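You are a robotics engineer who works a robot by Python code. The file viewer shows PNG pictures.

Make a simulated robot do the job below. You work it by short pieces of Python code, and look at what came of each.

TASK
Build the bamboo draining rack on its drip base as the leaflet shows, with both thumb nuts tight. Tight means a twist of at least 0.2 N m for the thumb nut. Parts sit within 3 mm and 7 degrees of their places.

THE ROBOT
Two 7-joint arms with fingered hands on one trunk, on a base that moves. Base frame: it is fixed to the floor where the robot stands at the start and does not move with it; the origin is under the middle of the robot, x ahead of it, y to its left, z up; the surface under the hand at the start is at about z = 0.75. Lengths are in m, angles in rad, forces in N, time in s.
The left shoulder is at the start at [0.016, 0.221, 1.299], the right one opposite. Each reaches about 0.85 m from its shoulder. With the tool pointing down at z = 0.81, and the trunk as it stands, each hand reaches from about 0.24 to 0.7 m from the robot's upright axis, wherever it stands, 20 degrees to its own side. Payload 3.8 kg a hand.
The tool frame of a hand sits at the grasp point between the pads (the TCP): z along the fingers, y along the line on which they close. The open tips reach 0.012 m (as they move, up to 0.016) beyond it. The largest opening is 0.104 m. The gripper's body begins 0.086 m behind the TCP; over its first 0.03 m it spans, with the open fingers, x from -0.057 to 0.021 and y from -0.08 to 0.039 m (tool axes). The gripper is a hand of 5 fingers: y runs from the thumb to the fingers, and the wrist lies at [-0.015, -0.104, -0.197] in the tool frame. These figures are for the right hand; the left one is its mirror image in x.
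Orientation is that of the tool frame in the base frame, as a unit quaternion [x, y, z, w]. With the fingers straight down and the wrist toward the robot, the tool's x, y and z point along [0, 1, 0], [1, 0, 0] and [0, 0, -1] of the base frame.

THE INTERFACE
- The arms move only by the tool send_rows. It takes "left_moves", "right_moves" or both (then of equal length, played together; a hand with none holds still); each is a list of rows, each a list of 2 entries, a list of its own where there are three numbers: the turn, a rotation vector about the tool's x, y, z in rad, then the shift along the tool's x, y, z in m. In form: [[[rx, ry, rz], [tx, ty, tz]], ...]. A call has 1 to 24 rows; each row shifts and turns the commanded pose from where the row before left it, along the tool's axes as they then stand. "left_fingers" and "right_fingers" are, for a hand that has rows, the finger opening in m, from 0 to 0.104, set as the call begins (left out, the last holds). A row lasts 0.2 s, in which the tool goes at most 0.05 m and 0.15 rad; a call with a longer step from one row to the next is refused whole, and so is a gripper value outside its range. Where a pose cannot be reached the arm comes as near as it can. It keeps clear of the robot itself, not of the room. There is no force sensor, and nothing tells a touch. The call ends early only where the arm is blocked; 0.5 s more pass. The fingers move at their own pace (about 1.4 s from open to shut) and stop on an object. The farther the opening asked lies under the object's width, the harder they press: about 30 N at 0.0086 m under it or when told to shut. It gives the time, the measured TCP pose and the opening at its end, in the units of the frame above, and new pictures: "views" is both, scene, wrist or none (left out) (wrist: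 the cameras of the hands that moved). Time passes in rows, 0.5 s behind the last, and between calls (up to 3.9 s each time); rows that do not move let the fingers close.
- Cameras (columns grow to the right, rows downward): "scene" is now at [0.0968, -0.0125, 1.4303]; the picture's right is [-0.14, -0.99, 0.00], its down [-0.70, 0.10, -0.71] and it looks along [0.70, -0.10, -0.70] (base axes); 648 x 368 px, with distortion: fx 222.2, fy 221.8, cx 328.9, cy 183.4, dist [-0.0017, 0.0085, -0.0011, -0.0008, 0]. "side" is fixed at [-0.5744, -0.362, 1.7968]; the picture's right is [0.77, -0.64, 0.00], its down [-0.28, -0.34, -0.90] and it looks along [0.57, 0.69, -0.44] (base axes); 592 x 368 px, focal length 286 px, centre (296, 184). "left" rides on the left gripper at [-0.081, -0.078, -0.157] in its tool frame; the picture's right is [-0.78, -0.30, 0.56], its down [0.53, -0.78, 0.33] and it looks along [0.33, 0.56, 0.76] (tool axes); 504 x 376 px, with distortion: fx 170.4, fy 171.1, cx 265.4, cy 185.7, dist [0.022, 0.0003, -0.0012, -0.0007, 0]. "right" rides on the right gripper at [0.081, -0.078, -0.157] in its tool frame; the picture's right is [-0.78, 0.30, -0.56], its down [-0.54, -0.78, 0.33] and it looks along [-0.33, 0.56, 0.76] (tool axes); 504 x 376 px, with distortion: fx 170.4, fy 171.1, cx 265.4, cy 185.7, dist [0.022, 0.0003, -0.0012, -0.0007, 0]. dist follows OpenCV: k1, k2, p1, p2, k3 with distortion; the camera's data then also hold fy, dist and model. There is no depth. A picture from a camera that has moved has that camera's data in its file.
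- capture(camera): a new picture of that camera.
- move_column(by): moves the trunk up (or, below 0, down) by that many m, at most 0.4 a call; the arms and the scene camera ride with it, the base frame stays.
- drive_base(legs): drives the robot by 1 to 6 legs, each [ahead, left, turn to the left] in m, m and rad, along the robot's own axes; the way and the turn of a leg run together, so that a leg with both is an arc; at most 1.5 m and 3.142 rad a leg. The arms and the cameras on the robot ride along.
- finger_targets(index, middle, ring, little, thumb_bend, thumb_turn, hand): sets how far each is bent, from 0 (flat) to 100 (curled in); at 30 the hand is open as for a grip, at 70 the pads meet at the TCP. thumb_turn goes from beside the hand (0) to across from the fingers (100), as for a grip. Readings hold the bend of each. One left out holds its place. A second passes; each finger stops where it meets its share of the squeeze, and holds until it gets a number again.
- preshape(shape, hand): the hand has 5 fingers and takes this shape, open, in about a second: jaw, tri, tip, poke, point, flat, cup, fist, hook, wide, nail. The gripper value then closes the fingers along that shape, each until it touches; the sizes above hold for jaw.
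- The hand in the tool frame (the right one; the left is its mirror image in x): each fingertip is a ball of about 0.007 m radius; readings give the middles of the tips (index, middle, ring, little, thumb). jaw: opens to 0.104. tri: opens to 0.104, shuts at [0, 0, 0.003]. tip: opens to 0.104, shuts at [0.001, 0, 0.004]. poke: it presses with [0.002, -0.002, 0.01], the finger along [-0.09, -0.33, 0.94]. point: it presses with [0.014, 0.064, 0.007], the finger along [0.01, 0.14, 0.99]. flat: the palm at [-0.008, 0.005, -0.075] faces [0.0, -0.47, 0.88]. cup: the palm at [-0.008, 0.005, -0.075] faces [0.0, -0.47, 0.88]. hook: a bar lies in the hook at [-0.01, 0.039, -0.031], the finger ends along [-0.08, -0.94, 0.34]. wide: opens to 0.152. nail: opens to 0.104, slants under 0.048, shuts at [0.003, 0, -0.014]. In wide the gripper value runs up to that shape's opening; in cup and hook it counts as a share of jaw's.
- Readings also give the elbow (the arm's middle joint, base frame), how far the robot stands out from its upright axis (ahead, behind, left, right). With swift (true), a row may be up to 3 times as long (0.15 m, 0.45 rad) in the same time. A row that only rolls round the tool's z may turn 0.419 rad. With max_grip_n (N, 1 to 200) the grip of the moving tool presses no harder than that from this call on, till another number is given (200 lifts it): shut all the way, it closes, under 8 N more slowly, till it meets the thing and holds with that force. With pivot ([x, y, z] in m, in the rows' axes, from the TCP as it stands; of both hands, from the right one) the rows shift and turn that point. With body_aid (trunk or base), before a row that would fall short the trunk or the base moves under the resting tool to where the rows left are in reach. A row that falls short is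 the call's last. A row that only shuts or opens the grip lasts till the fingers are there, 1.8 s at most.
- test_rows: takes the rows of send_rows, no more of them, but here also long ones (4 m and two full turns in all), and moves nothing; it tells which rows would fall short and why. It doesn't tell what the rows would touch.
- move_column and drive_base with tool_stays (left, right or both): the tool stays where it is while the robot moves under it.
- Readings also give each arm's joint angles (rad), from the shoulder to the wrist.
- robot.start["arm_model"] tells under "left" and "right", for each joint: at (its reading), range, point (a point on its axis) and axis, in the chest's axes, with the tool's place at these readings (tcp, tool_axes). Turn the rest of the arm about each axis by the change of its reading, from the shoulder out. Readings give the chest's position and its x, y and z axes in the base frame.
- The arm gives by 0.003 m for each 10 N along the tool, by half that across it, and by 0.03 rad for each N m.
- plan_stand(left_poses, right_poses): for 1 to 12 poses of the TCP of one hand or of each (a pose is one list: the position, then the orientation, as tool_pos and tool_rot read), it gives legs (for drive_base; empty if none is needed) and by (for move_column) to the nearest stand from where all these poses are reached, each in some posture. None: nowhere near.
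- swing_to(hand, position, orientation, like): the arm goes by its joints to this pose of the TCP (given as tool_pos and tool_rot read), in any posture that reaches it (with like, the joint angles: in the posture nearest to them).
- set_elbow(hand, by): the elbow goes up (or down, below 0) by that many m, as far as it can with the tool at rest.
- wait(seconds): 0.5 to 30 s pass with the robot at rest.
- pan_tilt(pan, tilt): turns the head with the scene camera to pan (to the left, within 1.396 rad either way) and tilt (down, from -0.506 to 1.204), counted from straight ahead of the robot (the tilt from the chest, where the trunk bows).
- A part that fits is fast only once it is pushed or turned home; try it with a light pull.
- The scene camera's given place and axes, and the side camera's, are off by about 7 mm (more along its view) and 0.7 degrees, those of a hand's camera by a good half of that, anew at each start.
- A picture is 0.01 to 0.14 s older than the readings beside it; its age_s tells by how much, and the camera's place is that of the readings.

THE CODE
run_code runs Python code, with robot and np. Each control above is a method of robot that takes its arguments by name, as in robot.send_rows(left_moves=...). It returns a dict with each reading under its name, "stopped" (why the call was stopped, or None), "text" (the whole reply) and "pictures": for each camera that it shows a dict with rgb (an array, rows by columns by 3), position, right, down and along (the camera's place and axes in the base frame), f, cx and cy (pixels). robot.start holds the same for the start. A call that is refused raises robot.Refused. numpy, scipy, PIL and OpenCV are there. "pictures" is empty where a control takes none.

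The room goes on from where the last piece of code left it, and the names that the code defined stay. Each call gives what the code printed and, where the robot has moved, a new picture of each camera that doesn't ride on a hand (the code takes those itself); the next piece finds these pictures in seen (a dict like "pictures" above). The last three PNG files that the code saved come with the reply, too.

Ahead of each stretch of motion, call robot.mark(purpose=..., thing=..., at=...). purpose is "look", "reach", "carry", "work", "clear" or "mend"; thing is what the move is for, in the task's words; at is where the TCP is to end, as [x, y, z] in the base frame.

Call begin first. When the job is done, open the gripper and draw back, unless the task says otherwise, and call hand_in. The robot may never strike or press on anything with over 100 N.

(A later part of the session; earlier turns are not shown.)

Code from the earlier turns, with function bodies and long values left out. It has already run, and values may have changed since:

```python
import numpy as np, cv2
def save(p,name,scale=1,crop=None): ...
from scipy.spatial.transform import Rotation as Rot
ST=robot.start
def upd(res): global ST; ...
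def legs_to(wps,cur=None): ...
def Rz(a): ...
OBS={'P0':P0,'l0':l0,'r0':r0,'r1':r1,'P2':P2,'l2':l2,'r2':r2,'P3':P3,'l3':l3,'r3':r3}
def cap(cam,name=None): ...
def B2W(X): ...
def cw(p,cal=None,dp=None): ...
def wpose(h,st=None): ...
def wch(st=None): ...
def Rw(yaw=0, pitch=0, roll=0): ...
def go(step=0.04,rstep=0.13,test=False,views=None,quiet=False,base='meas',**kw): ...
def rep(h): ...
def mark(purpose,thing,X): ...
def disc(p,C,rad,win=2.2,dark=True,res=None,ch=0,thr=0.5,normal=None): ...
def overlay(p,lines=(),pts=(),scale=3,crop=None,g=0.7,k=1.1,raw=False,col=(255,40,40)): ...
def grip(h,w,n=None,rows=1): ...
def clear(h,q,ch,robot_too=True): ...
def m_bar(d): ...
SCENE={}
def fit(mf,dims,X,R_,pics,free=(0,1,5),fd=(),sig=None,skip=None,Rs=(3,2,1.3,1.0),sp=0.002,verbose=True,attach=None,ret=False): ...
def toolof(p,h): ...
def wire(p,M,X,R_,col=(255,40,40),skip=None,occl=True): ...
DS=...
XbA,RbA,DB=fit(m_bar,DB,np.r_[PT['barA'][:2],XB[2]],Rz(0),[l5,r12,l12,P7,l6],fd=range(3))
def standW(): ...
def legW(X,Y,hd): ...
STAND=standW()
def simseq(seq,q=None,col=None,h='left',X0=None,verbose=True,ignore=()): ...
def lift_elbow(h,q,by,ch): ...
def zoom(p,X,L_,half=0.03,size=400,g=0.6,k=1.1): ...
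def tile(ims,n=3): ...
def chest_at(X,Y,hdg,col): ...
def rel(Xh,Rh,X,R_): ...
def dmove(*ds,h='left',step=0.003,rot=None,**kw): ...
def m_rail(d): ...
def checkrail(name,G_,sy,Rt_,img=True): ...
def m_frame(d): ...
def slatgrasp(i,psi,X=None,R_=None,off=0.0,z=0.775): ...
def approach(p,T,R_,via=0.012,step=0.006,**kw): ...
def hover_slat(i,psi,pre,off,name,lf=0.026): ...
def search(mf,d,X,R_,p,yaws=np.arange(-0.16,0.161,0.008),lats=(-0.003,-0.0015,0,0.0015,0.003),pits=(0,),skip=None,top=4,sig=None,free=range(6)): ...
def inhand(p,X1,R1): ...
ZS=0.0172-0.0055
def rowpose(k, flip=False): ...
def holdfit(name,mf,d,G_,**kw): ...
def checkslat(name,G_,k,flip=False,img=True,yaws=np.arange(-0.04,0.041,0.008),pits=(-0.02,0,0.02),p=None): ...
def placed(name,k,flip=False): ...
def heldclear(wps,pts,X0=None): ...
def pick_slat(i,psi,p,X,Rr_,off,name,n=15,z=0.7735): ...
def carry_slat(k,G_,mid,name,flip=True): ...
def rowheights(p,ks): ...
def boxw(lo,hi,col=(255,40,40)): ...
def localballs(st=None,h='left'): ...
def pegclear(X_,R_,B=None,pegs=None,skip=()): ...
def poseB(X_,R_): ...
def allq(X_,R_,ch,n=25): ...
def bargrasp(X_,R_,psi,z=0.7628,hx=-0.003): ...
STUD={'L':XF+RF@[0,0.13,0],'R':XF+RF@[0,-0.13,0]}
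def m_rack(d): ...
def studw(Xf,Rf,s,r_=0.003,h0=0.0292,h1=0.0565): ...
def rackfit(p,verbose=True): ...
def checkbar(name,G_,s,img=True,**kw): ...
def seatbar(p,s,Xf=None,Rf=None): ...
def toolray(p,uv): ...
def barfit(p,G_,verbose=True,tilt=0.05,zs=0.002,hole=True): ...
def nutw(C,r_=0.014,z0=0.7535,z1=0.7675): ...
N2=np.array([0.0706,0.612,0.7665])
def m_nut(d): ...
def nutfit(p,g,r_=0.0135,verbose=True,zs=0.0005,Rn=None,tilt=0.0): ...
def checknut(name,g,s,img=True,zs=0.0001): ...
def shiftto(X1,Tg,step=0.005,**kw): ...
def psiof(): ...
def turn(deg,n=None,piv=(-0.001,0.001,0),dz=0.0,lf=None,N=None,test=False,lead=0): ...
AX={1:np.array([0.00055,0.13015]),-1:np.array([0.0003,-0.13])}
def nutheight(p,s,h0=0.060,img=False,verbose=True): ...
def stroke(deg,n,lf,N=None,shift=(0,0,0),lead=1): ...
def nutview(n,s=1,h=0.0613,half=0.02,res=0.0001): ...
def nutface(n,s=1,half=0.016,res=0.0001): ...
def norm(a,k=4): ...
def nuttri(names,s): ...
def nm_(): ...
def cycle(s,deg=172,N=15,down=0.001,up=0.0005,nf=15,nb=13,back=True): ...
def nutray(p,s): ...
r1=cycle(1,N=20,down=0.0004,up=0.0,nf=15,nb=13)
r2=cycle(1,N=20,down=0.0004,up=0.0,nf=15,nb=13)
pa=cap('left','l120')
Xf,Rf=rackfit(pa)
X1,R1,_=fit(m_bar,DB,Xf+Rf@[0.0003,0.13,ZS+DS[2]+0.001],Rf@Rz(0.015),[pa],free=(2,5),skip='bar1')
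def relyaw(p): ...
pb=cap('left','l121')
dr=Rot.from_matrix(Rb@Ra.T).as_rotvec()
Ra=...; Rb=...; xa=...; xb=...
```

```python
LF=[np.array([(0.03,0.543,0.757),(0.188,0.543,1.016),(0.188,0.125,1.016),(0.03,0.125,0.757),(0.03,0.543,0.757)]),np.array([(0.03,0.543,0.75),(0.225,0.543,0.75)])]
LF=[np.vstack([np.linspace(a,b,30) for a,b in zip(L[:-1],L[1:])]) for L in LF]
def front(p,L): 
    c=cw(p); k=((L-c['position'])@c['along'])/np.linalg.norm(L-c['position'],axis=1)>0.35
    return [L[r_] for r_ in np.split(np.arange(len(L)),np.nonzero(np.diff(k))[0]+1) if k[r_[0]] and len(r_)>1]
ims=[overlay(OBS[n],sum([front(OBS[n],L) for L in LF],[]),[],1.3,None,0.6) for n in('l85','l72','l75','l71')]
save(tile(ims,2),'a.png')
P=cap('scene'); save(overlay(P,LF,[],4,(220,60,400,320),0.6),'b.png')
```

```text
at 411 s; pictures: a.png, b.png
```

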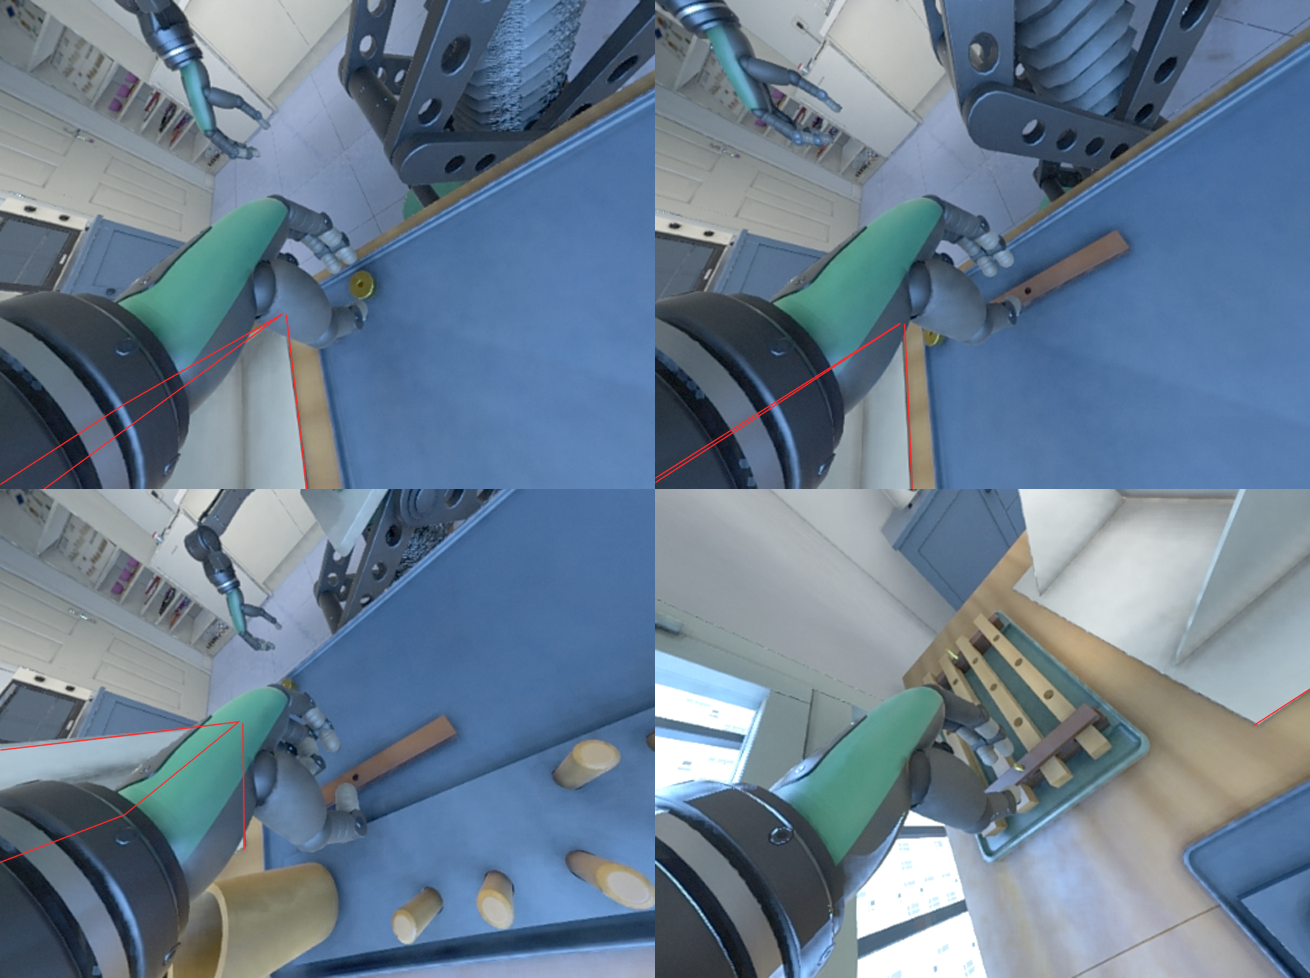

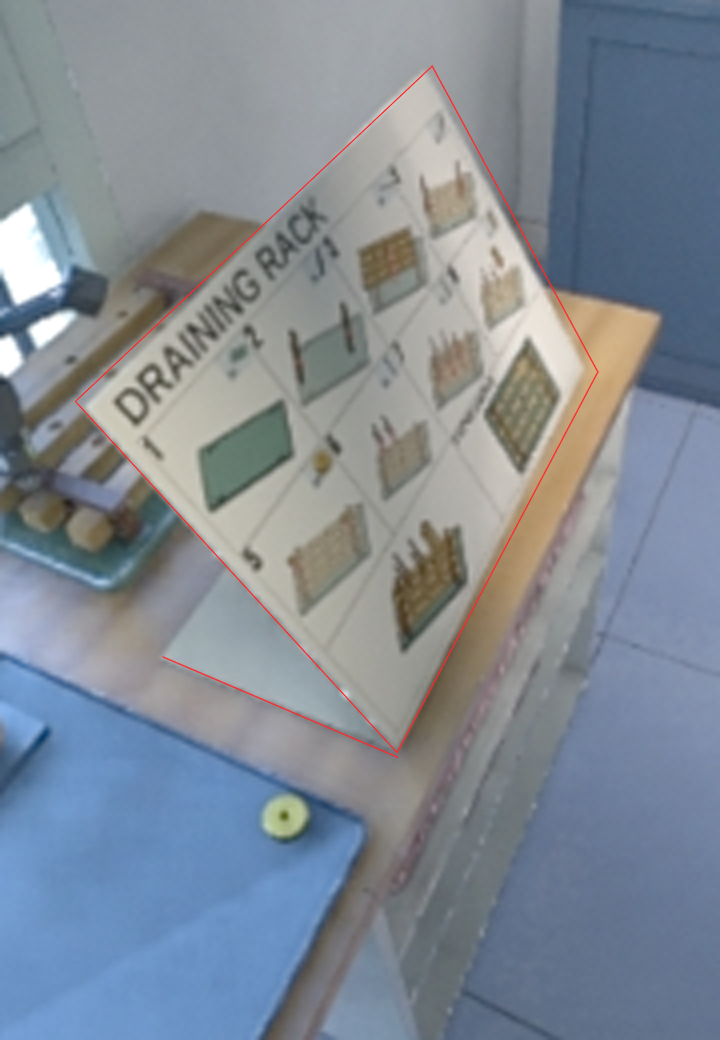

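```python
X0,R0_=wpose('left'); psi=-168
toN=[(X0+[0,0,0.022],R0_,0.012),((0.39,0.485,0.87),Rw(-65)),((0.375,0.53,0.885),Rw(-128)),((0.28,0.66,0.895),Rw(-165)),((0.13,0.655,0.85),Rw(psi)),(N2+[0.003,0.006,0.033],Rw(psi))]
q,w,e=simseq(toN+[(N2,Rw(psi))]); go(test=True,left=toN+[(N2,Rw(psi))])
frN=[(N2+[0.004,0.008,0.03],Rw(psi)),((0.13,0.655,0.86),Rw(psi)),((0.28,0.66,0.895),Rw(-165)),((0.375,0.53,0.885),Rw(-128)),((0.397,0.465,0.865),Rw(-70))]
q,w,e=simseq(frN,q=q,X0=(N2,Rw(psi)))
ST0=STAND.copy()
for dy in(0.06,0.12,0.18,0.26): print(dy,clear('left',q,chest_at(ST0[0],ST0[1]-dy,ST0[2],-0.11)))
STAND=ST0-[0,0.26,0]; SRt=np.r_[STUD['R'][:2],0.82]
for col in(-0.11,-0.07):
    print(col); simseq([col,(SRt+[0,0,0.025],Rw(28))]+[(SRt,Rw(a)) for a in(28,-15,-60,-100,-144)],q=q,X0=(np.array([0.397,0.205,0.865]),Rw(-70)))
STAND=ST0.copy()
```

```text
[0.4   0.466 0.84 ] err 0.0001 clear 0.081 cam-leaflet q [ 0.12  1.64 -0.5   1.77  0.8  -0.97  1.6 ] elbow [0.344 0.823 1.191]
  [0.39  0.485 0.87 ] err 0.0001 clear 0.070 cam-leaflet q [ 0.07  2.02 -0.72  1.85  0.97 -0.29  1.26] elbow [0.323 0.822 1.294]
  [0.375 0.53  0.885] err 0.0002 clear 0.075 cam-leaflet q [-0.38  2.27 -0.74  1.58  0.63  0.83  0.94] elbow [0.287 0.748 1.328]
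  [0.28  0.66  0.895] err 0.0000 clear 0.077 wrist-handle q [-0.17  2.43 -0.96  1.99  0.35  0.93  0.46] elbow [0.26  0.776 1.379]
  [0.13  0.655 0.85 ] err 0.0000 clear 0.055 palm-leaflet q [-0.24  2.36 -0.67  2.35  0.42  0.46  0.48] elbow [0.27 0.76 1.36]
  [0.074 0.618 0.8  ] err 0.0000 clear 0.022 palm-leaflet q [-0.62  2.22 -0.24  2.27  0.43  0.23  0.56] elbow [0.289 0.713 1.294]
  [0.071 0.612 0.766] err 0.0000 clear 0.013 palm-leaflet q [-0.82  2.17 -0.09  2.18  0.41  0.19  0.54] elbow [0.295 0.702 1.259]
TEST 29 rows: ['every row is in reach']
  [0.075 0.62  0.796] err 0.0000 clear 0.018 palm-leaflet q [-0.63  2.21 -0.24  2.26  0.42  0.22  0.55] elbow [0.291 0.714 1.291]
  [0.13  0.655 0.86 ] err 0.0000 clear 0.031 palm-leaflet q [-0.21  2.39 -0.69  2.37  0.4   0.48  0.51] elbow [0.265 0.765 1.368]
  [0.28  0.66  0.895] err 0.0000 clear 0.057 palm-leaflet q [-0.15  2.42 -0.97  1.99  0.33  0.93  0.47] elbow [0.262 0.78  1.378]
  [0.375 0.53  0.885] err 0.0000 clear 0.077 wrist-handle q [-0.37  2.26 -0.73  1.58  0.61  0.82  0.95] elbow [0.289 0.751 1.328]
  [0.397 0.465 0.865] err 0.0001 clear 0.082 cam-leaflet q [-0.22  2.1  -0.55  1.74  1.07 -0.11  1.22] elbow [0.311 0.782 1.304]
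0.06 (np.float64(0.08245890362989838), 'cam-leaflet')
0.12 (np.float64(0.08245890362989838), 'cam-leaflet')
0.18 (np.float64(0.08245890362989838), 'cam-leaflet')
0.26 (np.float64(0.08245890362989838), 'cam-leaflet')
-0.11
  -0.11 err 0.0001 clear 0.082 cam-leaflet q [-0.22  2.1  -0.55  1.74  1.07 -0.11  1.22] elbow [0.311 0.522 1.304]
  [0.398 0.204 0.845] err 0.0001 clear 0.032 upper-leaflet q [ 0.5   0.99 -0.32  1.44  0.44 -1.93  1.99] elbow [0.291 0.498 1.04 ]
  [0.398 0.204 0.82 ] err 0.0000 clear 0.026 upper-leaflet q [ 0.48  0.96 -0.34  1.39  0.42 -1.88  2.  ] elbow [0.285 0.497 1.032]
  [0.398 0.204 0.82 ] err 0.0000 clear 0.030 upper-leaflet q [ 0.06  1.3  -0.23  1.7   0.6  -1.34  1.65] elbow [0.331 0.563 1.099]
  [0.398 0.204 0.82 ] err 0.0002 clear 0.067 wrist-leaflet q [-0.24  1.87 -0.43  1.71  0.81 -0.37  1.44] elbow [0.334 0.537 1.247]
  [0.398 0.204 0.82 ] err 0.0001 clear 0.087 cam-leaflet q [-0.62  2.1  -0.4   1.46  0.73  0.41  1.22] elbow [0.309 0.476 1.271]
  [0.398 0.204 0.82 ] err 0.0000 clear 0.057 wrist-window q [-1.08  2.15 -0.11  0.96  0.45  1.09  0.97] elbow [0.298 0.432 1.216]
-0.07
  -0.07 err 0.0000 clear 0.082 cam-leaflet q [-0.36  1.92 -0.39  1.65  0.99 -0.2   1.17] elbow [0.33  0.535 1.297]
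  [0.398 0.204 0.845] err 0.0002 clear 0.025 elbow-leaflet q [ 0.48  0.9  -0.34  1.31  0.35 -1.85  1.98] elbow [0.274 0.496 1.064]
  [0.398 0.204 0.82 ] err 0.0000 clear 0.016 elbow-leaflet q [ 0.48  0.86 -0.36  1.26  0.34 -1.79  1.99] elbow [0.267 0.494 1.057]
  [0.398 0.204 0.82 ] err 0.0000 clear 0.023 elbow-leaflet q [ 0.12  1.16 -0.31  1.58  0.48 -1.31  1.61] elbow [0.316 0.563 1.104]
  [0.398 0.204 0.82 ] err 0.0001 clear 0.067 wrist-leaflet q [-0.21  1.53 -0.3   1.6   0.8  -0.53  1.1 ] elbow [0.343 0.576 1.199]
  [0.398 0.204 0.82 ] err 0.0002 clear 0.087 cam-leaflet q [-0.17  1.41 -0.22  1.34  1.98 -0.53 -0.73] elbow [0.339 0.582 1.169]
  [0.398 0.204 0.82 ] err 0.0001 clear 0.049 wrist-window q [ 0.51  1.07 -0.36  0.78  1.83 -1.34 -1.65] elbow [0.303 0.51  1.104]
at 411 s; pictures: scene, side
```

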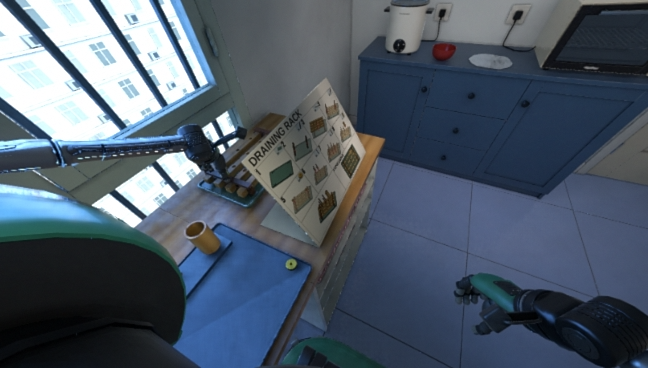

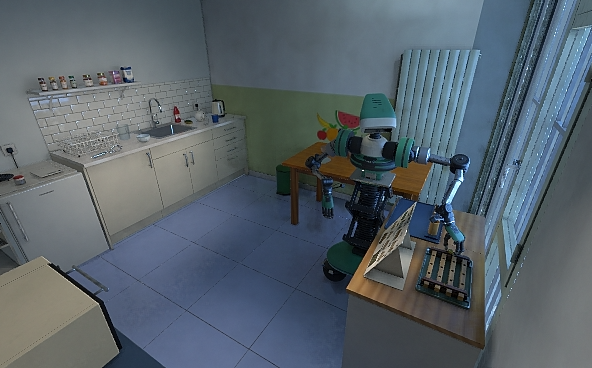

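```python
toN=[(X0+[0,0,0.022],R0_,0.012),((0.40,0.455,0.843),Rw(-90)),((0.39,0.485,0.855),Rw(-125)),((0.365,0.55,0.885),Rw(-142)),((0.28,0.66,0.895),Rw(-165)),((0.13,0.655,0.85),Rw(psi)),(N2+[0.003,0.006,0.033],Rw(psi))]
q,w,e=simseq(toN+[(N2,Rw(psi))])
frN=[(N2+[0.004,0.008,0.03],Rw(psi)),((0.13,0.655,0.86),Rw(psi)),((0.28,0.66,0.895),Rw(-165)),((0.365,0.55,0.885),Rw(-142)),((0.395,0.47,0.858),Rw(-120)),((0.398,0.44,0.853),Rw(-60))]
q,w,e=simseq(frN,q=q,X0=(N2,Rw(psi)))
for dy in(0.20,0.23,0.26):
  STAND=ST0-[0,dy,0]
  for col in(-0.11,):
    print(dy,col); simseq([(SRt+[0,0,0.025],Rw(20))]+[(SRt,Rw(a)) for a in(20,-15,-60,-100,-144)],q=q,X0=(np.array([0.398,0.44-dy,0.853]),Rw(-60)))
STAND=ST0.copy()
```

```text
[0.4   0.466 0.84 ] err 0.0001 clear 0.081 cam-leaflet q [ 0.12  1.64 -0.5   1.77  0.8  -0.97  1.6 ] elbow [0.344 0.823 1.191]
  [0.4   0.455 0.843] err 0.0002 clear 0.077 cam-leaflet q [ 0.2   1.74 -0.69  1.55  2.06 -0.36 -0.38] elbow [0.343 0.828 1.216]
  [0.39  0.485 0.855] err 0.0000 clear 0.077 wrist-window q [ 0.47  1.67 -0.87  1.37  2.51 -0.81 -1.36] elbow [0.344 0.833 1.198]
  [0.365 0.55  0.885] err 0.0000 clear 0.071 wrist-handle q [ 0.51  1.88 -1.02  1.55  2.7  -0.94 -1.7 ] elbow [0.337 0.86  1.25 ]
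  [0.28  0.66  0.895] err 0.0000 clear 0.070 wrist-handle q [ 0.6   2.16 -1.24  1.99  2.72 -0.95 -2.05] elbow [0.309 0.906 1.312]
  [0.13  0.655 0.85 ] err 0.0001 clear 0.055 palm-leaflet q [ 0.37  2.04 -1.05  2.35  2.47 -0.52 -1.72] elbow [0.324 0.863 1.293]
  [0.074 0.618 0.8  ] err 0.0002 clear 0.022 palm-leaflet q [-0.03  1.71 -0.61  2.27  1.91 -0.48 -1.17] elbow [0.343 0.821 1.204]
  [0.071 0.612 0.766] err 0.0000 clear 0.013 palm-leaflet q [-0.08  1.54 -0.58  2.18  1.75 -0.55 -1.12] elbow [0.343 0.828 1.155]
  [0.075 0.62  0.796] err 0.0001 clear 0.018 palm-leaflet q [-0.07  1.71 -0.59  2.26  1.92 -0.46 -1.19] elbow [0.343 0.82  1.205]
  [0.13  0.655 0.86 ] err 0.0000 clear 0.031 palm-leaflet q [ 0.35  2.08 -1.01  2.37  2.53 -0.52 -1.75] elbow [0.319 0.862 1.305]
  [0.28  0.66  0.895] err 0.0000 clear 0.057 palm-leaflet q [ 0.57  2.17 -1.22  1.99  2.74 -0.95 -2.07] elbow [0.308 0.902 1.316]
  [0.365 0.55  0.885] err 0.0000 clear 0.070 wrist-handle q [ 0.46  1.89 -0.99  1.55  2.73 -0.93 -1.72] elbow [0.336 0.856 1.254]
  [0.395 0.47  0.858] err 0.0001 clear 0.074 fore-handle q [ 0.35  1.65 -0.73  1.36  2.46 -0.77 -1.25] elbow [0.344 0.828 1.194]
  [0.398 0.44  0.853] err 0.0001 clear 0.077 cam-leaflet q [-0.66  2.48 -0.49  1.69  2.45  0.18  0.42] elbow [0.243 0.675 1.326]
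0.2 -0.11
  [0.398 0.204 0.845] err 0.0856 clear 0.055 wrist-leaflet q [-1.03  2.53  0.03  1.22  1.95 -1.    2.18] elbow [0.219 0.418 1.26 ]
  [0.398 0.204 0.82 ] err 0.0000 clear 0.055 wrist-leaflet q [-1.11  2.54  0.05  1.17  1.95 -0.97  2.19] elbow [0.217 0.412 1.241]
  [0.398 0.204 0.82 ] err 0.0000 clear 0.054 wrist-leaflet q [-0.93  2.52 -0.14  1.46  1.52 -0.54  2.11] elbow [0.225 0.43  1.279]
  [0.398 0.204 0.82 ] err 0.0001 clear 0.073 wrist-leaflet q [-0.78  2.25 -0.19  1.52  0.62 -0.14  2.06] elbow [0.282 0.49  1.276]
  [0.398 0.204 0.82 ] err 0.0000 clear 0.087 cam-leaflet q [-0.87  2.05 -0.01  1.25  0.26  0.41  1.66] elbow [0.311 0.52  1.235]
  [0.398 0.204 0.82 ] err 0.0365 clear 0.068 wrist-window q [-1.12  2.27 -0.14  0.87  0.58  1.04  1.  ] elbow [0.279 0.465 1.22 ]
0.23 -0.11
  [0.398 0.204 0.845] err 0.0900 clear 0.055 wrist-leaflet q [-0.93  2.51 -0.05  1.37  1.89 -0.95  2.26] elbow [0.225 0.4   1.28 ]
  [0.398 0.204 0.82 ] err 0.0000 clear 0.055 wrist-leaflet q [-1.02  2.52 -0.03  1.33  1.89 -0.92  2.28] elbow [0.224 0.392 1.261]
  [0.398 0.204 0.82 ] err 0.0001 clear 0.054 wrist-leaflet q [-0.87  2.54 -0.23  1.59  1.4  -0.5   2.26] elbow [0.224 0.406 1.294]
  [0.398 0.204 0.82 ] err 0.0001 clear 0.075 wrist-leaflet q [-0.66  2.2  -0.28  1.62  0.42 -0.18  2.19] elbow [0.293 0.483 1.284]
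  [0.398 0.204 0.82 ] err 0.0001 clear 0.087 cam-leaflet q [-0.67  1.93 -0.12  1.36  0.01  0.37  1.78] elbow [0.326 0.528 1.236]
  [0.398 0.204 0.82 ] err 0.0102 clear 0.065 wrist-window q [-1.12  2.15  0.    0.92  0.37  1.06  1.04] elbow [0.296 0.457 1.211]
0.26 -0.11
  [0.398 0.204 0.845] err 0.0932 clear 0.056 wrist-leaflet q [-0.85  2.51 -0.14  1.51  1.84 -0.89  2.33] elbow [0.229 0.381 1.296]
  [0.398 0.204 0.82 ] err 0.0000 clear 0.055 wrist-leaflet q [-0.93  2.51 -0.11  1.47  1.84 -0.86  2.35] elbow [0.228 0.372 1.278]
  [0.398 0.204 0.82 ] err 0.0001 clear 0.055 wrist-leaflet q [-0.81  2.53 -0.3   1.7   1.24 -0.48  2.42] elbow [0.226 0.385 1.306]
  [0.398 0.204 0.82 ] err 0.0001 clear 0.078 wrist-leaflet q [-0.53  2.16 -0.4   1.71  0.26 -0.22  2.3 ] elbow [0.301 0.475 1.291]
  [0.398 0.204 0.82 ] err 0.0001 clear 0.087 cam-leaflet q [-0.35  1.84 -0.37  1.46 -0.19  0.34  1.88] elbow [0.336 0.533 1.234]
  [0.398 0.204 0.82 ] err 0.0001 clear 0.054 wrist-window q [-1.12  1.95  0.28  0.97 -0.02  1.05  1.17] elbow [0.32  0.47  1.197]
at 411 s; pictures: none, as the robot has not moved
```

```python
qa,w,e=simseq(toN[:5],verbose=False)
for by in(-0.07,-0.10):
    qb=lift_elbow('left',qa,by,chest_at(*STAND,-0.11)); qb=qb[0] if isinstance(qb,tuple) else qb; print('by',by,np.round(qb,2))
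    q,w,e=simseq(toN[5:]+[(N2,Rw(psi))]+frN,q=qb,X0=(np.array(toN[4][0]),toN[4][1]))
    for dy in(0.22,0.26):
        STAND=ST0-[0,dy,0]; print(dy)
        simseq([(SRt+[0,0,0.025],Rw(25))]+[(SRt,Rw(a)) for a in(25,-15,-60,-100,-147)],q=q,X0=(np.array([0.398,0.44-dy,0.853]),Rw(-60)))
    STAND=ST0.copy()
```

```text
by -0.07 [ 1.22  2.11 -1.59  1.99  2.34 -1.13 -1.77]
  [0.13  0.655 0.85 ] err 0.0000 clear 0.055 palm-leaflet q [ 1.09  1.96 -1.62  2.35  2.07 -0.73 -1.42] elbow [0.332 0.919 1.23 ]
  [0.074 0.618 0.8  ] err 0.0000 clear 0.022 palm-leaflet q [ 1.02  1.65 -1.62  2.27  1.8  -0.58 -1.11] elbow [0.345 0.843 1.179]
  [0.071 0.612 0.766] err 0.0000 clear 0.013 palm-leaflet q [ 0.99  1.55 -1.65  2.18  1.78 -0.52 -1.13] elbow [0.343 0.823 1.161]
  [0.075 0.62  0.796] err 0.0000 clear 0.018 palm-leaflet q [ 1.02  1.65 -1.62  2.26  1.8  -0.57 -1.12] elbow [0.345 0.844 1.179]
  [0.13  0.655 0.86 ] err 0.0000 clear 0.031 palm-leaflet q [ 1.09  1.98 -1.59  2.37  2.08 -0.75 -1.41] elbow [0.33  0.923 1.234]
  [0.28  0.66  0.895] err 0.0000 clear 0.057 palm-leaflet q [ 1.21  2.11 -1.58  1.99  2.35 -1.12 -1.77] elbow [0.317 0.959 1.24 ]
  [0.365 0.55  0.885] err 0.0000 clear 0.070 wrist-handle q [ 1.22  1.82 -1.52  1.55  2.4  -1.04 -1.53] elbow [0.342 0.886 1.205]
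  [0.395 0.47  0.858] err 0.0000 clear 0.073 fore-handle q [ 1.2   1.62 -1.51  1.36  2.34 -0.81 -1.19] elbow [0.344 0.835 1.18 ]
  [0.398 0.44  0.853] err 0.0001 clear 0.077 cam-leaflet q [ 1.08  1.64 -1.4   1.69  1.   -0.66  0.94] elbow [0.345 0.838 1.184]
0.22
  [0.398 0.204 0.845] err 0.0000 clear 0.054 wrist-leaflet q [ 1.19  1.14 -1.3   1.27  0.89 -1.69  2.15] elbow [0.305 0.493 1.122]
  [0.398 0.204 0.82 ] err 0.0000 clear 0.056 wrist-leaflet q [ 1.15  1.11 -1.32  1.22  0.88 -1.64  2.17] elbow [0.3   0.489 1.113]
  [0.398 0.204 0.82 ] err 0.0000 clear 0.053 wrist-leaflet q [ 1.1   1.36 -1.38  1.55  0.77 -1.23  1.75] elbow [0.331 0.55  1.141]
  [0.398 0.204 0.82 ] err 0.0001 clear 0.068 wrist-leaflet q [ 1.06  1.54 -1.42  1.59  0.95 -0.62  0.98] elbow [0.342 0.595 1.167]
  [0.398 0.204 0.82 ] err 0.0002 clear 0.087 cam-leaflet q [ 1.05  1.51 -1.41  1.33  2.1  -0.54 -0.7 ] elbow [0.341 0.587 1.161]
  [0.398 0.204 0.82 ] err 0.0001 clear 0.047 wrist-window q [ 1.13  1.16 -1.31  0.66  2.31 -1.3  -1.74] elbow [0.308 0.502 1.117]
0.26
  [0.398 0.204 0.845] err 0.0000 clear 0.055 wrist-leaflet q [ 1.15  1.28 -1.33  1.46  0.93 -1.69  2.23] elbow [0.323 0.489 1.135]
  [0.398 0.204 0.82 ] err 0.0000 clear 0.057 wrist-leaflet q [ 1.12  1.25 -1.35  1.42  0.92 -1.64  2.25] elbow [0.32  0.483 1.127]
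  [0.398 0.204 0.82 ] err 0.0000 clear 0.054 wrist-leaflet q [ 1.07  1.48 -1.41  1.7   0.76 -1.21  1.82] elbow [0.34  0.541 1.158]
  [0.398 0.204 0.82 ] err 0.0001 clear 0.068 wrist-leaflet q [ 1.01  1.66 -1.45  1.71  0.89 -0.57  1.06] elbow [0.345 0.584 1.187]
  [0.398 0.204 0.82 ] err 0.0001 clear 0.087 cam-leaflet q [ 1.04  1.63 -1.48  1.46  2.18 -0.48 -0.76] elbow [0.345 0.577 1.18 ]
  [0.398 0.204 0.82 ] err 0.0000 clear 0.047 wrist-window q [ 1.12  1.35 -1.44  0.92  2.43 -1.19 -1.74] elbow [0.33  0.507 1.139]
by -0.1 [ 1.44  2.12 -1.72  1.99  2.23 -1.2  -1.7 ]
  [0.13  0.655 0.85 ] err 0.0000 clear 0.055 palm-leaflet q [ 1.34  1.97 -1.82  2.35  1.98 -0.81 -1.37] elbow [0.331 0.934 1.207]
  [0.074 0.618 0.8  ] err 0.0000 clear 0.022 palm-leaflet q [ 1.29  1.65 -1.87  2.27  1.78 -0.6  -1.11] elbow [0.345 0.847 1.175]
  [0.071 0.612 0.766] err 0.0000 clear 0.013 palm-leaflet q [ 1.25  1.55 -1.92  2.18  1.78 -0.52 -1.13] elbow [0.343 0.822 1.162]
  [0.075 0.62  0.796] err 0.0000 clear 0.018 palm-leaflet q [ 1.28  1.65 -1.88  2.26  1.78 -0.59 -1.12] elbow [0.345 0.847 1.175]
  [0.13  0.655 0.86 ] err 0.0000 clear 0.031 palm-leaflet q [ 1.35  1.99 -1.79  2.37  1.99 -0.84 -1.35] elbow [0.329 0.939 1.209]
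  [0.28  0.66  0.895] err 0.0000 clear 0.057 palm-leaflet q [ 1.44  2.12 -1.72  1.99  2.23 -1.21 -1.7 ] elbow [0.316 0.972 1.21 ]
  [0.365 0.55  0.885] err 0.0000 clear 0.070 wrist-handle q [ 1.48  1.82 -1.72  1.55  2.32 -1.08 -1.48] elbow [0.341 0.892 1.189]
  [0.395 0.47  0.858] err 0.0000 clear 0.073 fore-handle q [ 1.45  1.62 -1.75  1.36  2.32 -0.82 -1.18] elbow [0.344 0.836 1.177]
  [0.398 0.44  0.853] err 0.0001 clear 0.077 cam-leaflet q [ 1.35  1.64 -1.65  1.69  1.   -0.68  0.92] elbow [0.345 0.84  1.18 ]
0.22
  [0.398 0.204 0.845] err 0.0000 clear 0.055 wrist-leaflet q [ 1.38  1.15 -1.58  1.27  1.   -1.64  2.2 ] elbow [0.306 0.488 1.142]
  [0.398 0.204 0.82 ] err 0.0000 clear 0.057 wrist-leaflet q [ 1.34  1.12 -1.6   1.22  1.   -1.58  2.21] elbow [0.301 0.482 1.133]
  [0.398 0.204 0.82 ] err 0.0000 clear 0.053 wrist-leaflet q [ 1.33  1.36 -1.66  1.55  0.81 -1.2   1.79] elbow [0.331 0.544 1.153]
  [0.398 0.204 0.82 ] err 0.0001 clear 0.068 wrist-leaflet q [ 1.32  1.54 -1.69  1.59  0.95 -0.61  0.98] elbow [0.343 0.594 1.168]
  [0.398 0.204 0.82 ] err 0.0002 clear 0.087 cam-leaflet q [ 1.3   1.51 -1.68  1.33  2.13 -0.53 -0.71] elbow [0.341 0.585 1.164]
  [0.398 0.204 0.82 ] err 0.0001 clear 0.048 wrist-window q [ 1.27  1.16 -1.59  0.66  2.47 -1.26 -1.77] elbow [0.309 0.497 1.128]
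0.26
  [0.398 0.204 0.845] err 0.0000 clear 0.055 wrist-leaflet q [ 1.37  1.29 -1.6   1.46  1.   -1.64  2.26] elbow [0.324 0.483 1.151]
  [0.398 0.204 0.82 ] err 0.0000 clear 0.057 wrist-leaflet q [ 1.33  1.26 -1.62  1.42  1.   -1.59  2.28] elbow [0.32  0.477 1.144]
  [0.398 0.204 0.82 ] err 0.0000 clear 0.054 wrist-leaflet q [ 1.32  1.49 -1.68  1.7   0.77 -1.2   1.83] elbow [0.34  0.538 1.163]
  [0.398 0.204 0.82 ] err 0.0001 clear 0.069 wrist-leaflet q [ 1.29  1.66 -1.7   1.71  0.89 -0.59  1.03] elbow [0.345 0.588 1.181]
  [0.398 0.204 0.82 ] err 0.0002 clear 0.087 cam-leaflet q [ 1.31  1.63 -1.73  1.46  2.14 -0.49 -0.74] elbow [0.345 0.579 1.177]
  [0.398 0.204 0.82 ] err 0.0000 clear 0.048 wrist-window q [ 1.33  1.35 -1.72  0.92  2.53 -1.17 -1.77] elbow [0.33  0.502 1.149]
at 411 s; pictures: none, as the robot has not moved
```

```python
assert go(test=True,left=toN[:5])
go(left=toN[:2],lf=0.032,quiet=True) if False else None
mark('reach','thumb nut',N2)
go(left=toN[:5],lf=0.033)
ez=B2W(ST['left_elbow'])[2]; print(ez)
if ST['left_joint angles'][5]<-0.5:
    upd(robot.set_elbow(hand='left',by=float(1.225-ez))); rep('left')
    q,w,e=simseq(toN[5:]+[(N2,Rw(psi))],verbose=False); print(w,e)
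    if go(test=True,left=toN[5:]+[(N2,Rw(psi))]):
        go(left=toN[5:]); p=cap('left','l122')
        d=disc(p,np.r_[N2[:2],0.768],0.0028,win=3,ch=0); print(d); Xn=np.r_[N2[:2],0.768]+d[1]
        save(overlay(p,nutw(Xn)+sum([front(p,L) for L in LF],[]),[],2.5,None,0.6),'a.png')
```

```text
TEST 22 rows: ['every row is in reach']
left at [0.2798 0.6588 0.893 ] err mm [-0.2 -1.2 -2. ] rot mrad [-4.  2.  5.] grip 0.034 elbow [0.313 0.93  1.287] q [ 0.83  2.13 -1.37  1.99  2.57 -1.   -1.94]
1.2867
left at [0.2799 0.6584 0.893 ] err mm [-0.1 -1.6 -2. ] rot mrad [-2.  4.  7.] grip 0.034 elbow [0.315 0.967 1.223] q [ 1.33  2.11 -1.66  1.99  2.29 -1.16 -1.73]
(np.float64(0.012756412831026749), 'palm-leaflet') 2.757071949597922e-05
TEST 8 rows: ['every row is in reach']
left at [0.0732 0.6188 0.7995] err mm [-0.4  0.8  0. ] rot mrad [-0. -2. -6.] grip 0.034 elbow [0.345 0.847 1.178] q [ 1.12  1.66 -1.71  2.28  1.79 -0.59 -1.11]
(array([274.9432, 221.7859]), array([0.0009, 0.0006, 0.    ]), np.float32(0.77330357), np.float32(13.986237))
at 419 s; pictures: scene, side, a.png
```

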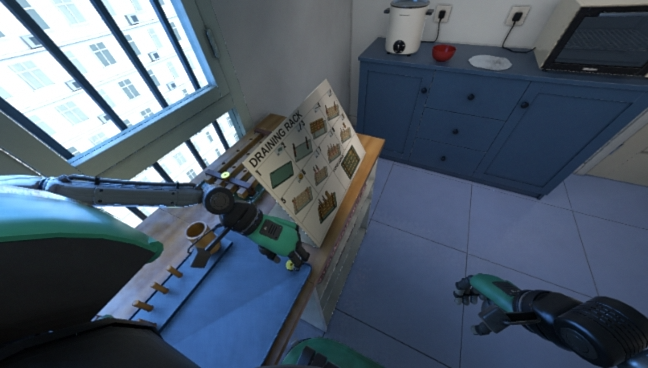

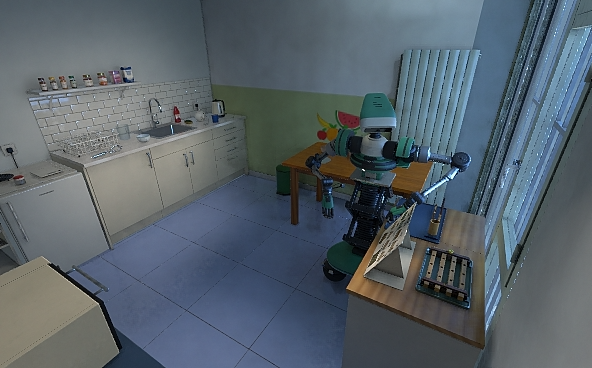

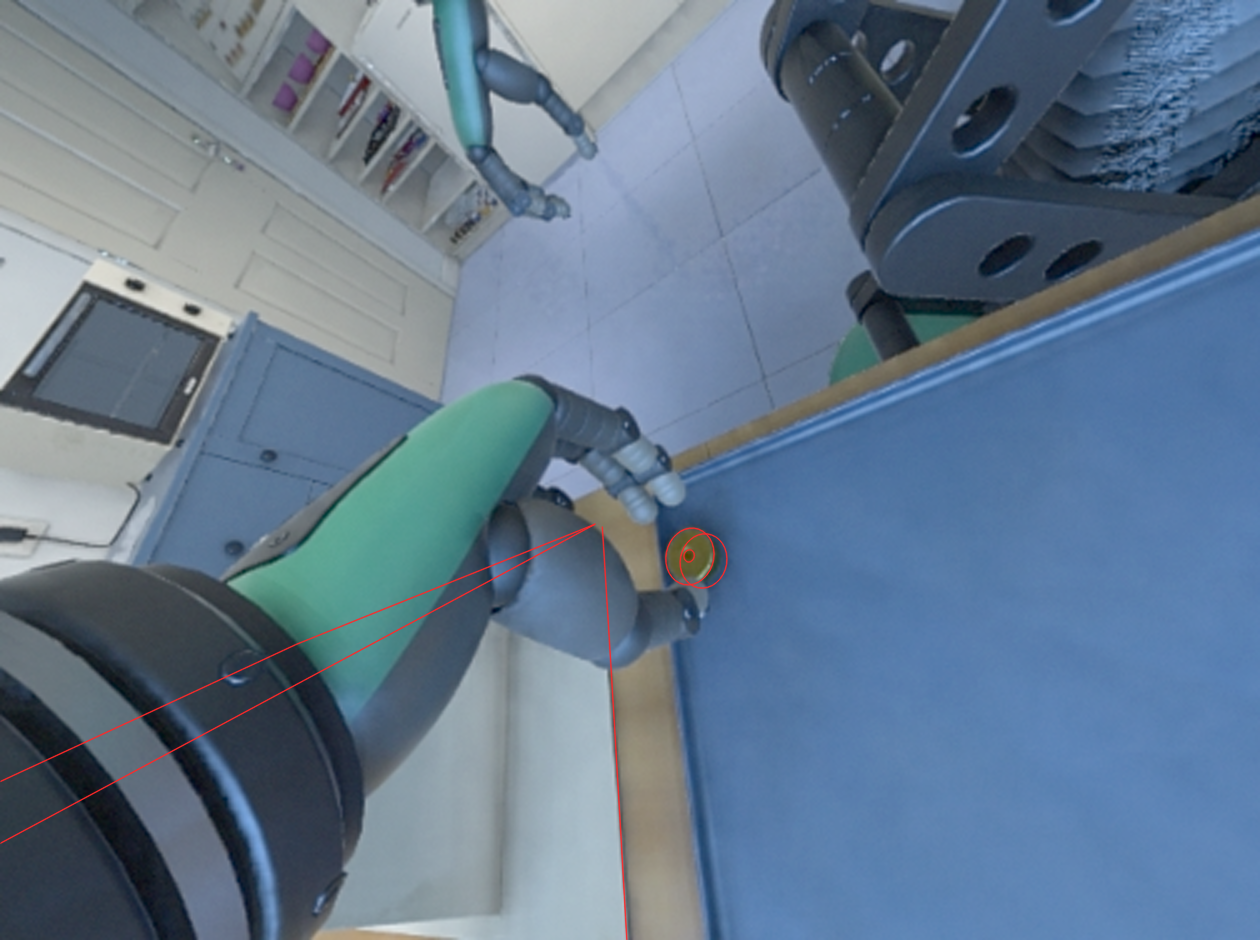

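```python
R_=Rw(-169); T=np.r_[Xn[:2],0.7662]-R_@[0.001,0.0012,0]
approach(p,T,R_,via=0.013,step=0.005)
p2=cap('left','l123a'); g,X1,R1,r_=nutfit(p2,toolof(p2,'left')[1].T@(Xn-toolof(p2,'left')[0]),zs=0.0001)
print((np.array(ST['left_fingertips'])[[0,1,4]]*1e3).round(1).tolist())
if g[2]<0.0015 and abs(g[0])<0.004:
    grip('left',0.0,12)
    mark('carry','thumb nut',SRt)
    dmove((0.002,0.004,0.02),step=0.007)
    p3=cap('left','l123'); GN,X1,R1,r_=nutfit(p3,np.array([-0.0008,0.0015,g[2]]),zs=0.0001); print((np.array(ST['left_fingertips'])[[0,1,4]]*1e3).round(1).tolist())
    save(np.hstack([zoom(p2,X1-[0,0,0.02],[],0.035,500),zoom(p3,X1,wire(p3,m_nut([r_,0]),X1,R1,occl=False),0.035,500)]),'a.png')
else: save(zoom(p2,X1,[],0.035,500),'a.png')
```

```text
approach [ -1.9  -6.6 -33.4] [  1.   0. -11.]
left at [0.0707 0.6141 0.7673] err mm [-0.6  1.8  1.2] rot mrad [-1. -0.  5.] grip 0.034 elbow [0.341 0.824 1.16 ] q [ 1.07  1.57 -1.74  2.19  1.78 -0.53 -1.15]
fit d [-0.1  0.   0.   0.   0.   0. ] dims [13.9  8. ] sd [0.2 0.3 0.1 0.2] n/med [(17, 0.14)]
nut top in tool [3.2 2.6 0.4] hole [3.2 2.6 0.4]
[[-9.4, 24.6, 3.6], [7.7, 24.2, 3.8], [-0.4, -23.7, 2.9]]
left grip 0.0182 bend [66.0, 64.0, 96.0, 97.0, 61.0, 100.0] tips [[-8.5, 12.0, 3.9], [9.3, 15.0, 3.7], [25.7, -7.3, -57.0], [35.6, -8.3, -62.7], [-0.4, -19.3, 2.8]]
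left at [0.0726 0.6174 0.7867] err mm [-0.7  1.2  0.6] rot mrad [-2.  0. -2.] grip 0.0177 elbow [0.343 0.838 1.17 ] q [ 1.09  1.62 -1.71  2.24  1.78 -0.57 -1.13]
fit d [-0.  0. -0.  0.  0.  0.] dims [13.4  8. ] sd [0.3 0.3 0.1 0.3] n/med [(7, 0.2)]
nut top in tool [ 5.6 -0.5  0.4] hole [ 5.6 -0.5  0.4]
[[-9.8, 11.8, 2.3], [9.3, 15.0, 3.7], [-0.4, -19.3, 2.8]]
at 422 s; pictures: scene, side, a.png
```

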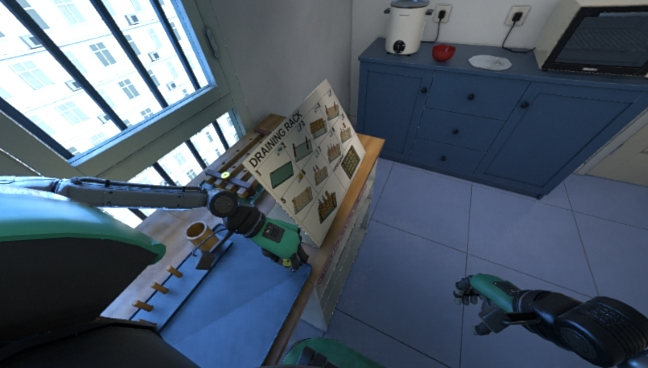

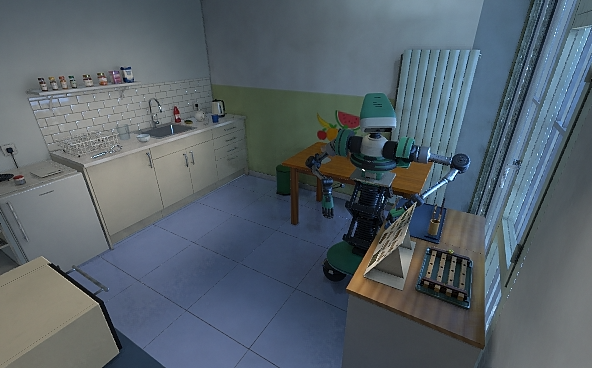

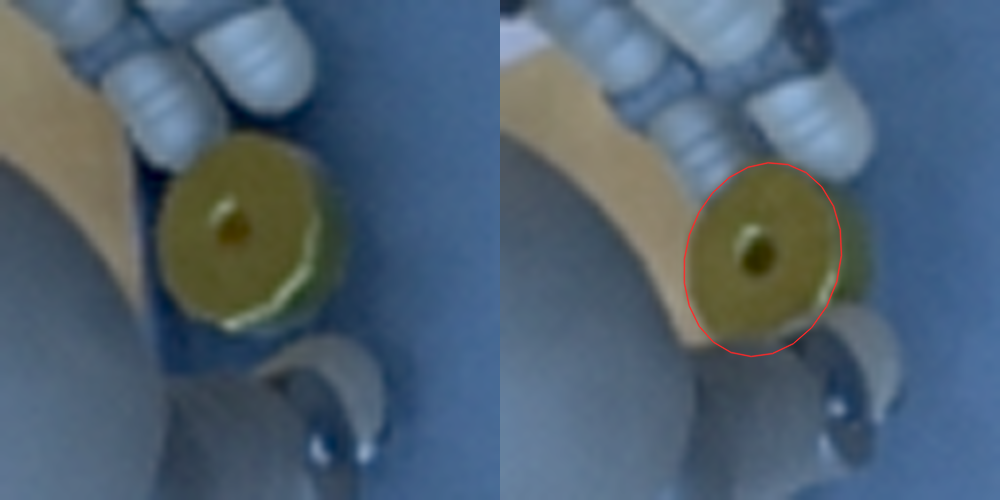

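```python
mark('mend','thumb nut',(0.085,0.635,0.767))
dmove((0.012,0.017,-0.008),(0,0,-0.0125),step=0.012)
grip('left',0.034)
p2=cap('left','l124'); Xt,Rt=toolof(p2,'left'); X0n=Xt+Rt@[0.005,0,0]; X0n[2]=0.768
g,X1,R1,r_=nutfit(p2,Rt.T@(X0n-Xt),zs=0.0001)
save(zoom(p2,X1,wire(p2,m_nut([r_,0]),X1,R1,occl=False),0.035,500),'a.png')
```

```text
left at [0.0838 0.6339 0.7667] err mm [-1.5  0.7  1.1] rot mrad [0. 0. 0.] grip 0.0179 elbow [0.345 0.844 1.174] q [ 1.04  1.64 -1.75  2.22  1.83 -0.52 -1.24]
left grip 0.0344 bend [57.0, 57.0, 96.0, 98.0, 57.0, 100.0] tips [[-9.6, 23.7, 4.6], [8.0, 24.7, 3.8], [25.3, -7.4, -56.7], [37.1, -7.5, -63.5], [0.2, -25.6, 2.8]]
fit d [-0.1  0.2  0.   0.   0.   0. ] dims [13.7  8. ] sd [0.2 0.3 0.1 0.2] n/med [(16, 0.16)]
nut top in tool [ 4.3 -0.9  0.8] hole [ 4.5 -0.9  0.8]
at 425 s; pictures: scene, side, a.png
```

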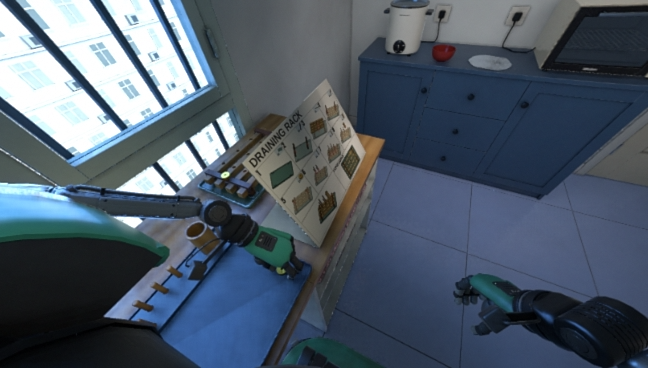

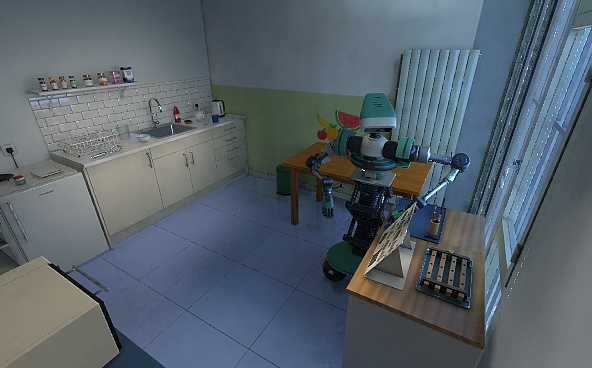

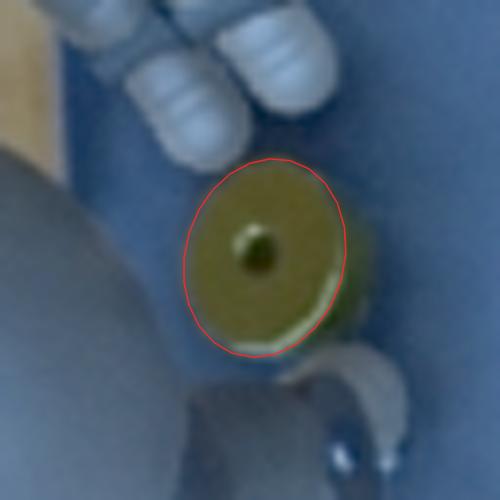

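```python
d_=Rt@[0.0046,-0.002,0]; dmove((d_[0],d_[1],-0.001),step=0.004)
p2=cap('left','l125a'); Xt,Rt=toolof(p2,'left'); g,X1,R1,r_=nutfit(p2,np.r_[0,0.001,Xt[2]-0.768],zs=0.0001)
if abs(g[0]+0.0005)<0.0017:
    grip('left',0.0,12); mark('carry','thumb nut',SRt)
    dmove((0.002,0.002,0.02),step=0.007)
    p3=cap('left','l125'); GN,X1,R1,r_=nutfit(p3,np.array([-0.0008,0.0015,-0.0012]),zs=0.0001); print((np.array(ST['left_fingertips'])[[0,1,4]]*1e3).round(1).tolist())
    save(zoom(p3,X1,wire(p3,m_nut([r_,0]),X1,R1,occl=False),0.035,500),'a.png')
```

```text
left at [0.0885 0.6295 0.7678] err mm [0.4 0.4 3.2] rot mrad [0. 0. 0.] grip 0.0345 elbow [0.344 0.842 1.17 ] q [ 1.05  1.63 -1.74  2.2   1.86 -0.53 -1.26]
fit d [-0.1  0.1  0.   0.   0.   0. ] dims [13.7  8. ] sd [0.2 0.2 0.1 0.1] n/med [(24, 0.11)]
nut top in tool [-0.9  2.1  0.4] hole [-0.8  2.   0.4]
left grip 0.0215 bend [62.0, 63.0, 96.0, 97.0, 61.0, 100.0] tips [[-8.3, 16.8, 3.5], [8.4, 15.7, 3.8], [25.0, -7.1, -57.3], [36.1, -8.5, -63.7], [-0.3, -18.3, 2.7]]
left at [0.0904 0.6324 0.7867] err mm [0.2 1.3 2.1] rot mrad [0. 0. 0.] grip 0.019 elbow [0.342 0.858 1.184] q [ 1.06  1.69 -1.71  2.25  1.86 -0.57 -1.25]
fit d [ 0.1  0.2 -0.   0.   0.   0. ] dims [13.4  8. ] sd [0.3 0.2 0.1 0.2] n/med [(13, 0.14)]
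nut top in tool [-2.   1.  -1.2] hole [-1.9  1.2 -1.2]
[[-8.3, 16.8, 3.5], [9.3, 14.8, 4.9], [-0.3, -18.3, 2.7]]
at 428 s; pictures: scene, side, a.png
```

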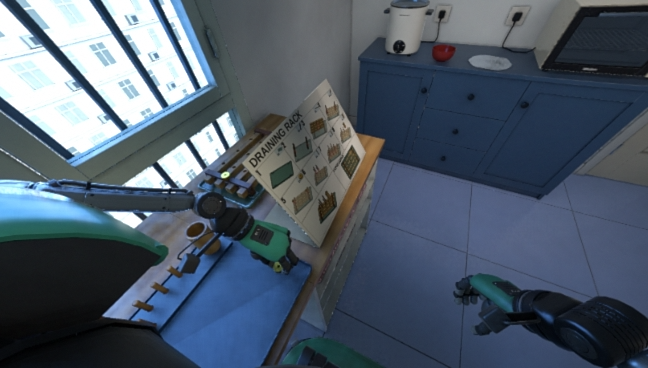

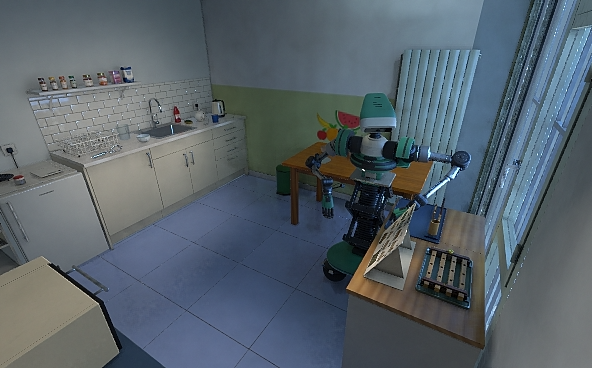

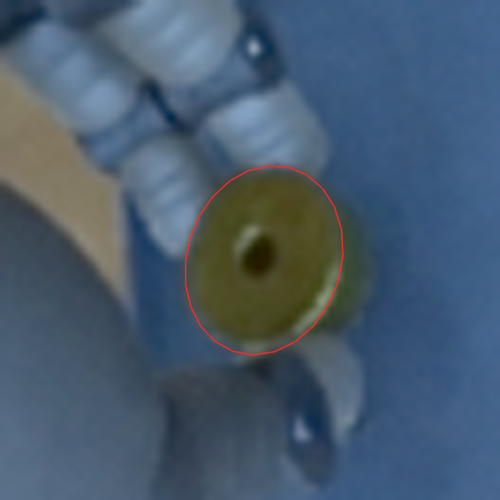

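```python
GN=np.array([-0.0015,0.0015,-0.0003]); print(wpose('right')[0],B2W(ST['right_elbow']),standW())
X0,R0_=wpose('left')
frN=[(X0+[0.01,0.008,0.025],R0_,0.02),((0.15,0.66,0.865),Rw(-168)),((0.28,0.66,0.895),Rw(-165)),((0.365,0.55,0.885),Rw(-142)),((0.395,0.47,0.862),Rw(-115)),((0.398,0.445,0.858),Rw(-55)),((0.397,0.436,0.856),Rw(20))]
q,w,e=simseq(frN,verbose=False); print(w,e,q.round(2))
for dy in(0.06,0.12,0.18,0.23,0.25): print(dy,clear('left',q,chest_at(ST0[0],ST0[1]-dy,ST0[2],-0.11)))
assert e<0.002 and go(test=True,left=frN)
go(left=frN); assert ST['left_grip_width']>0.015
q=np.array(ST['left_joint angles']); print([clear('left',q,chest_at(ST0[0],ST0[1]-dy,ST0[2],-0.11)) for dy in(0.12,0.23)])
print(legs_to([legW(standW()[0]-0.002,standW()[1]-0.232,-90)]))
```

```text
[-0.3263  0.5513  0.7724] [-0.6091  0.8272  0.9883] [ -0.1725   0.8847 -89.8855]
(np.float64(0.03690938877296349), 'palm-leaflet') 0.00013029731782901937 [ 1.2   1.23 -1.34  1.4   0.9  -1.67  2.12]
0.06 (np.float64(0.057367506361103986), 'wrist-leaflet')
0.12 (np.float64(0.057367506361103986), 'wrist-leaflet')
0.18 (np.float64(0.057367506361103986), 'wrist-leaflet')
0.23 (np.float64(0.057367506361103986), 'wrist-leaflet')
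0.25 (np.float64(0.057367506361103986), 'wrist-leaflet')
TEST 36 rows: ['every row is in reach']
left at [0.3967 0.4346 0.8572] err mm [-0.3 -1.4  1.2] rot mrad [-4.  4.  0.] grip 0.02 elbow [0.318 0.731 1.139] q [ 1.26  1.23 -1.41  1.4   0.92 -1.66  2.13]
[(np.float64(0.058702983106225314), 'wrist-leaflet'), (np.float64(0.058702983106225314), 'wrist-leaflet')]
[[0.23199792398237667, -0.002231857663682405, -0.0019987787028927784]]
at 436 s; pictures: scene, side
```

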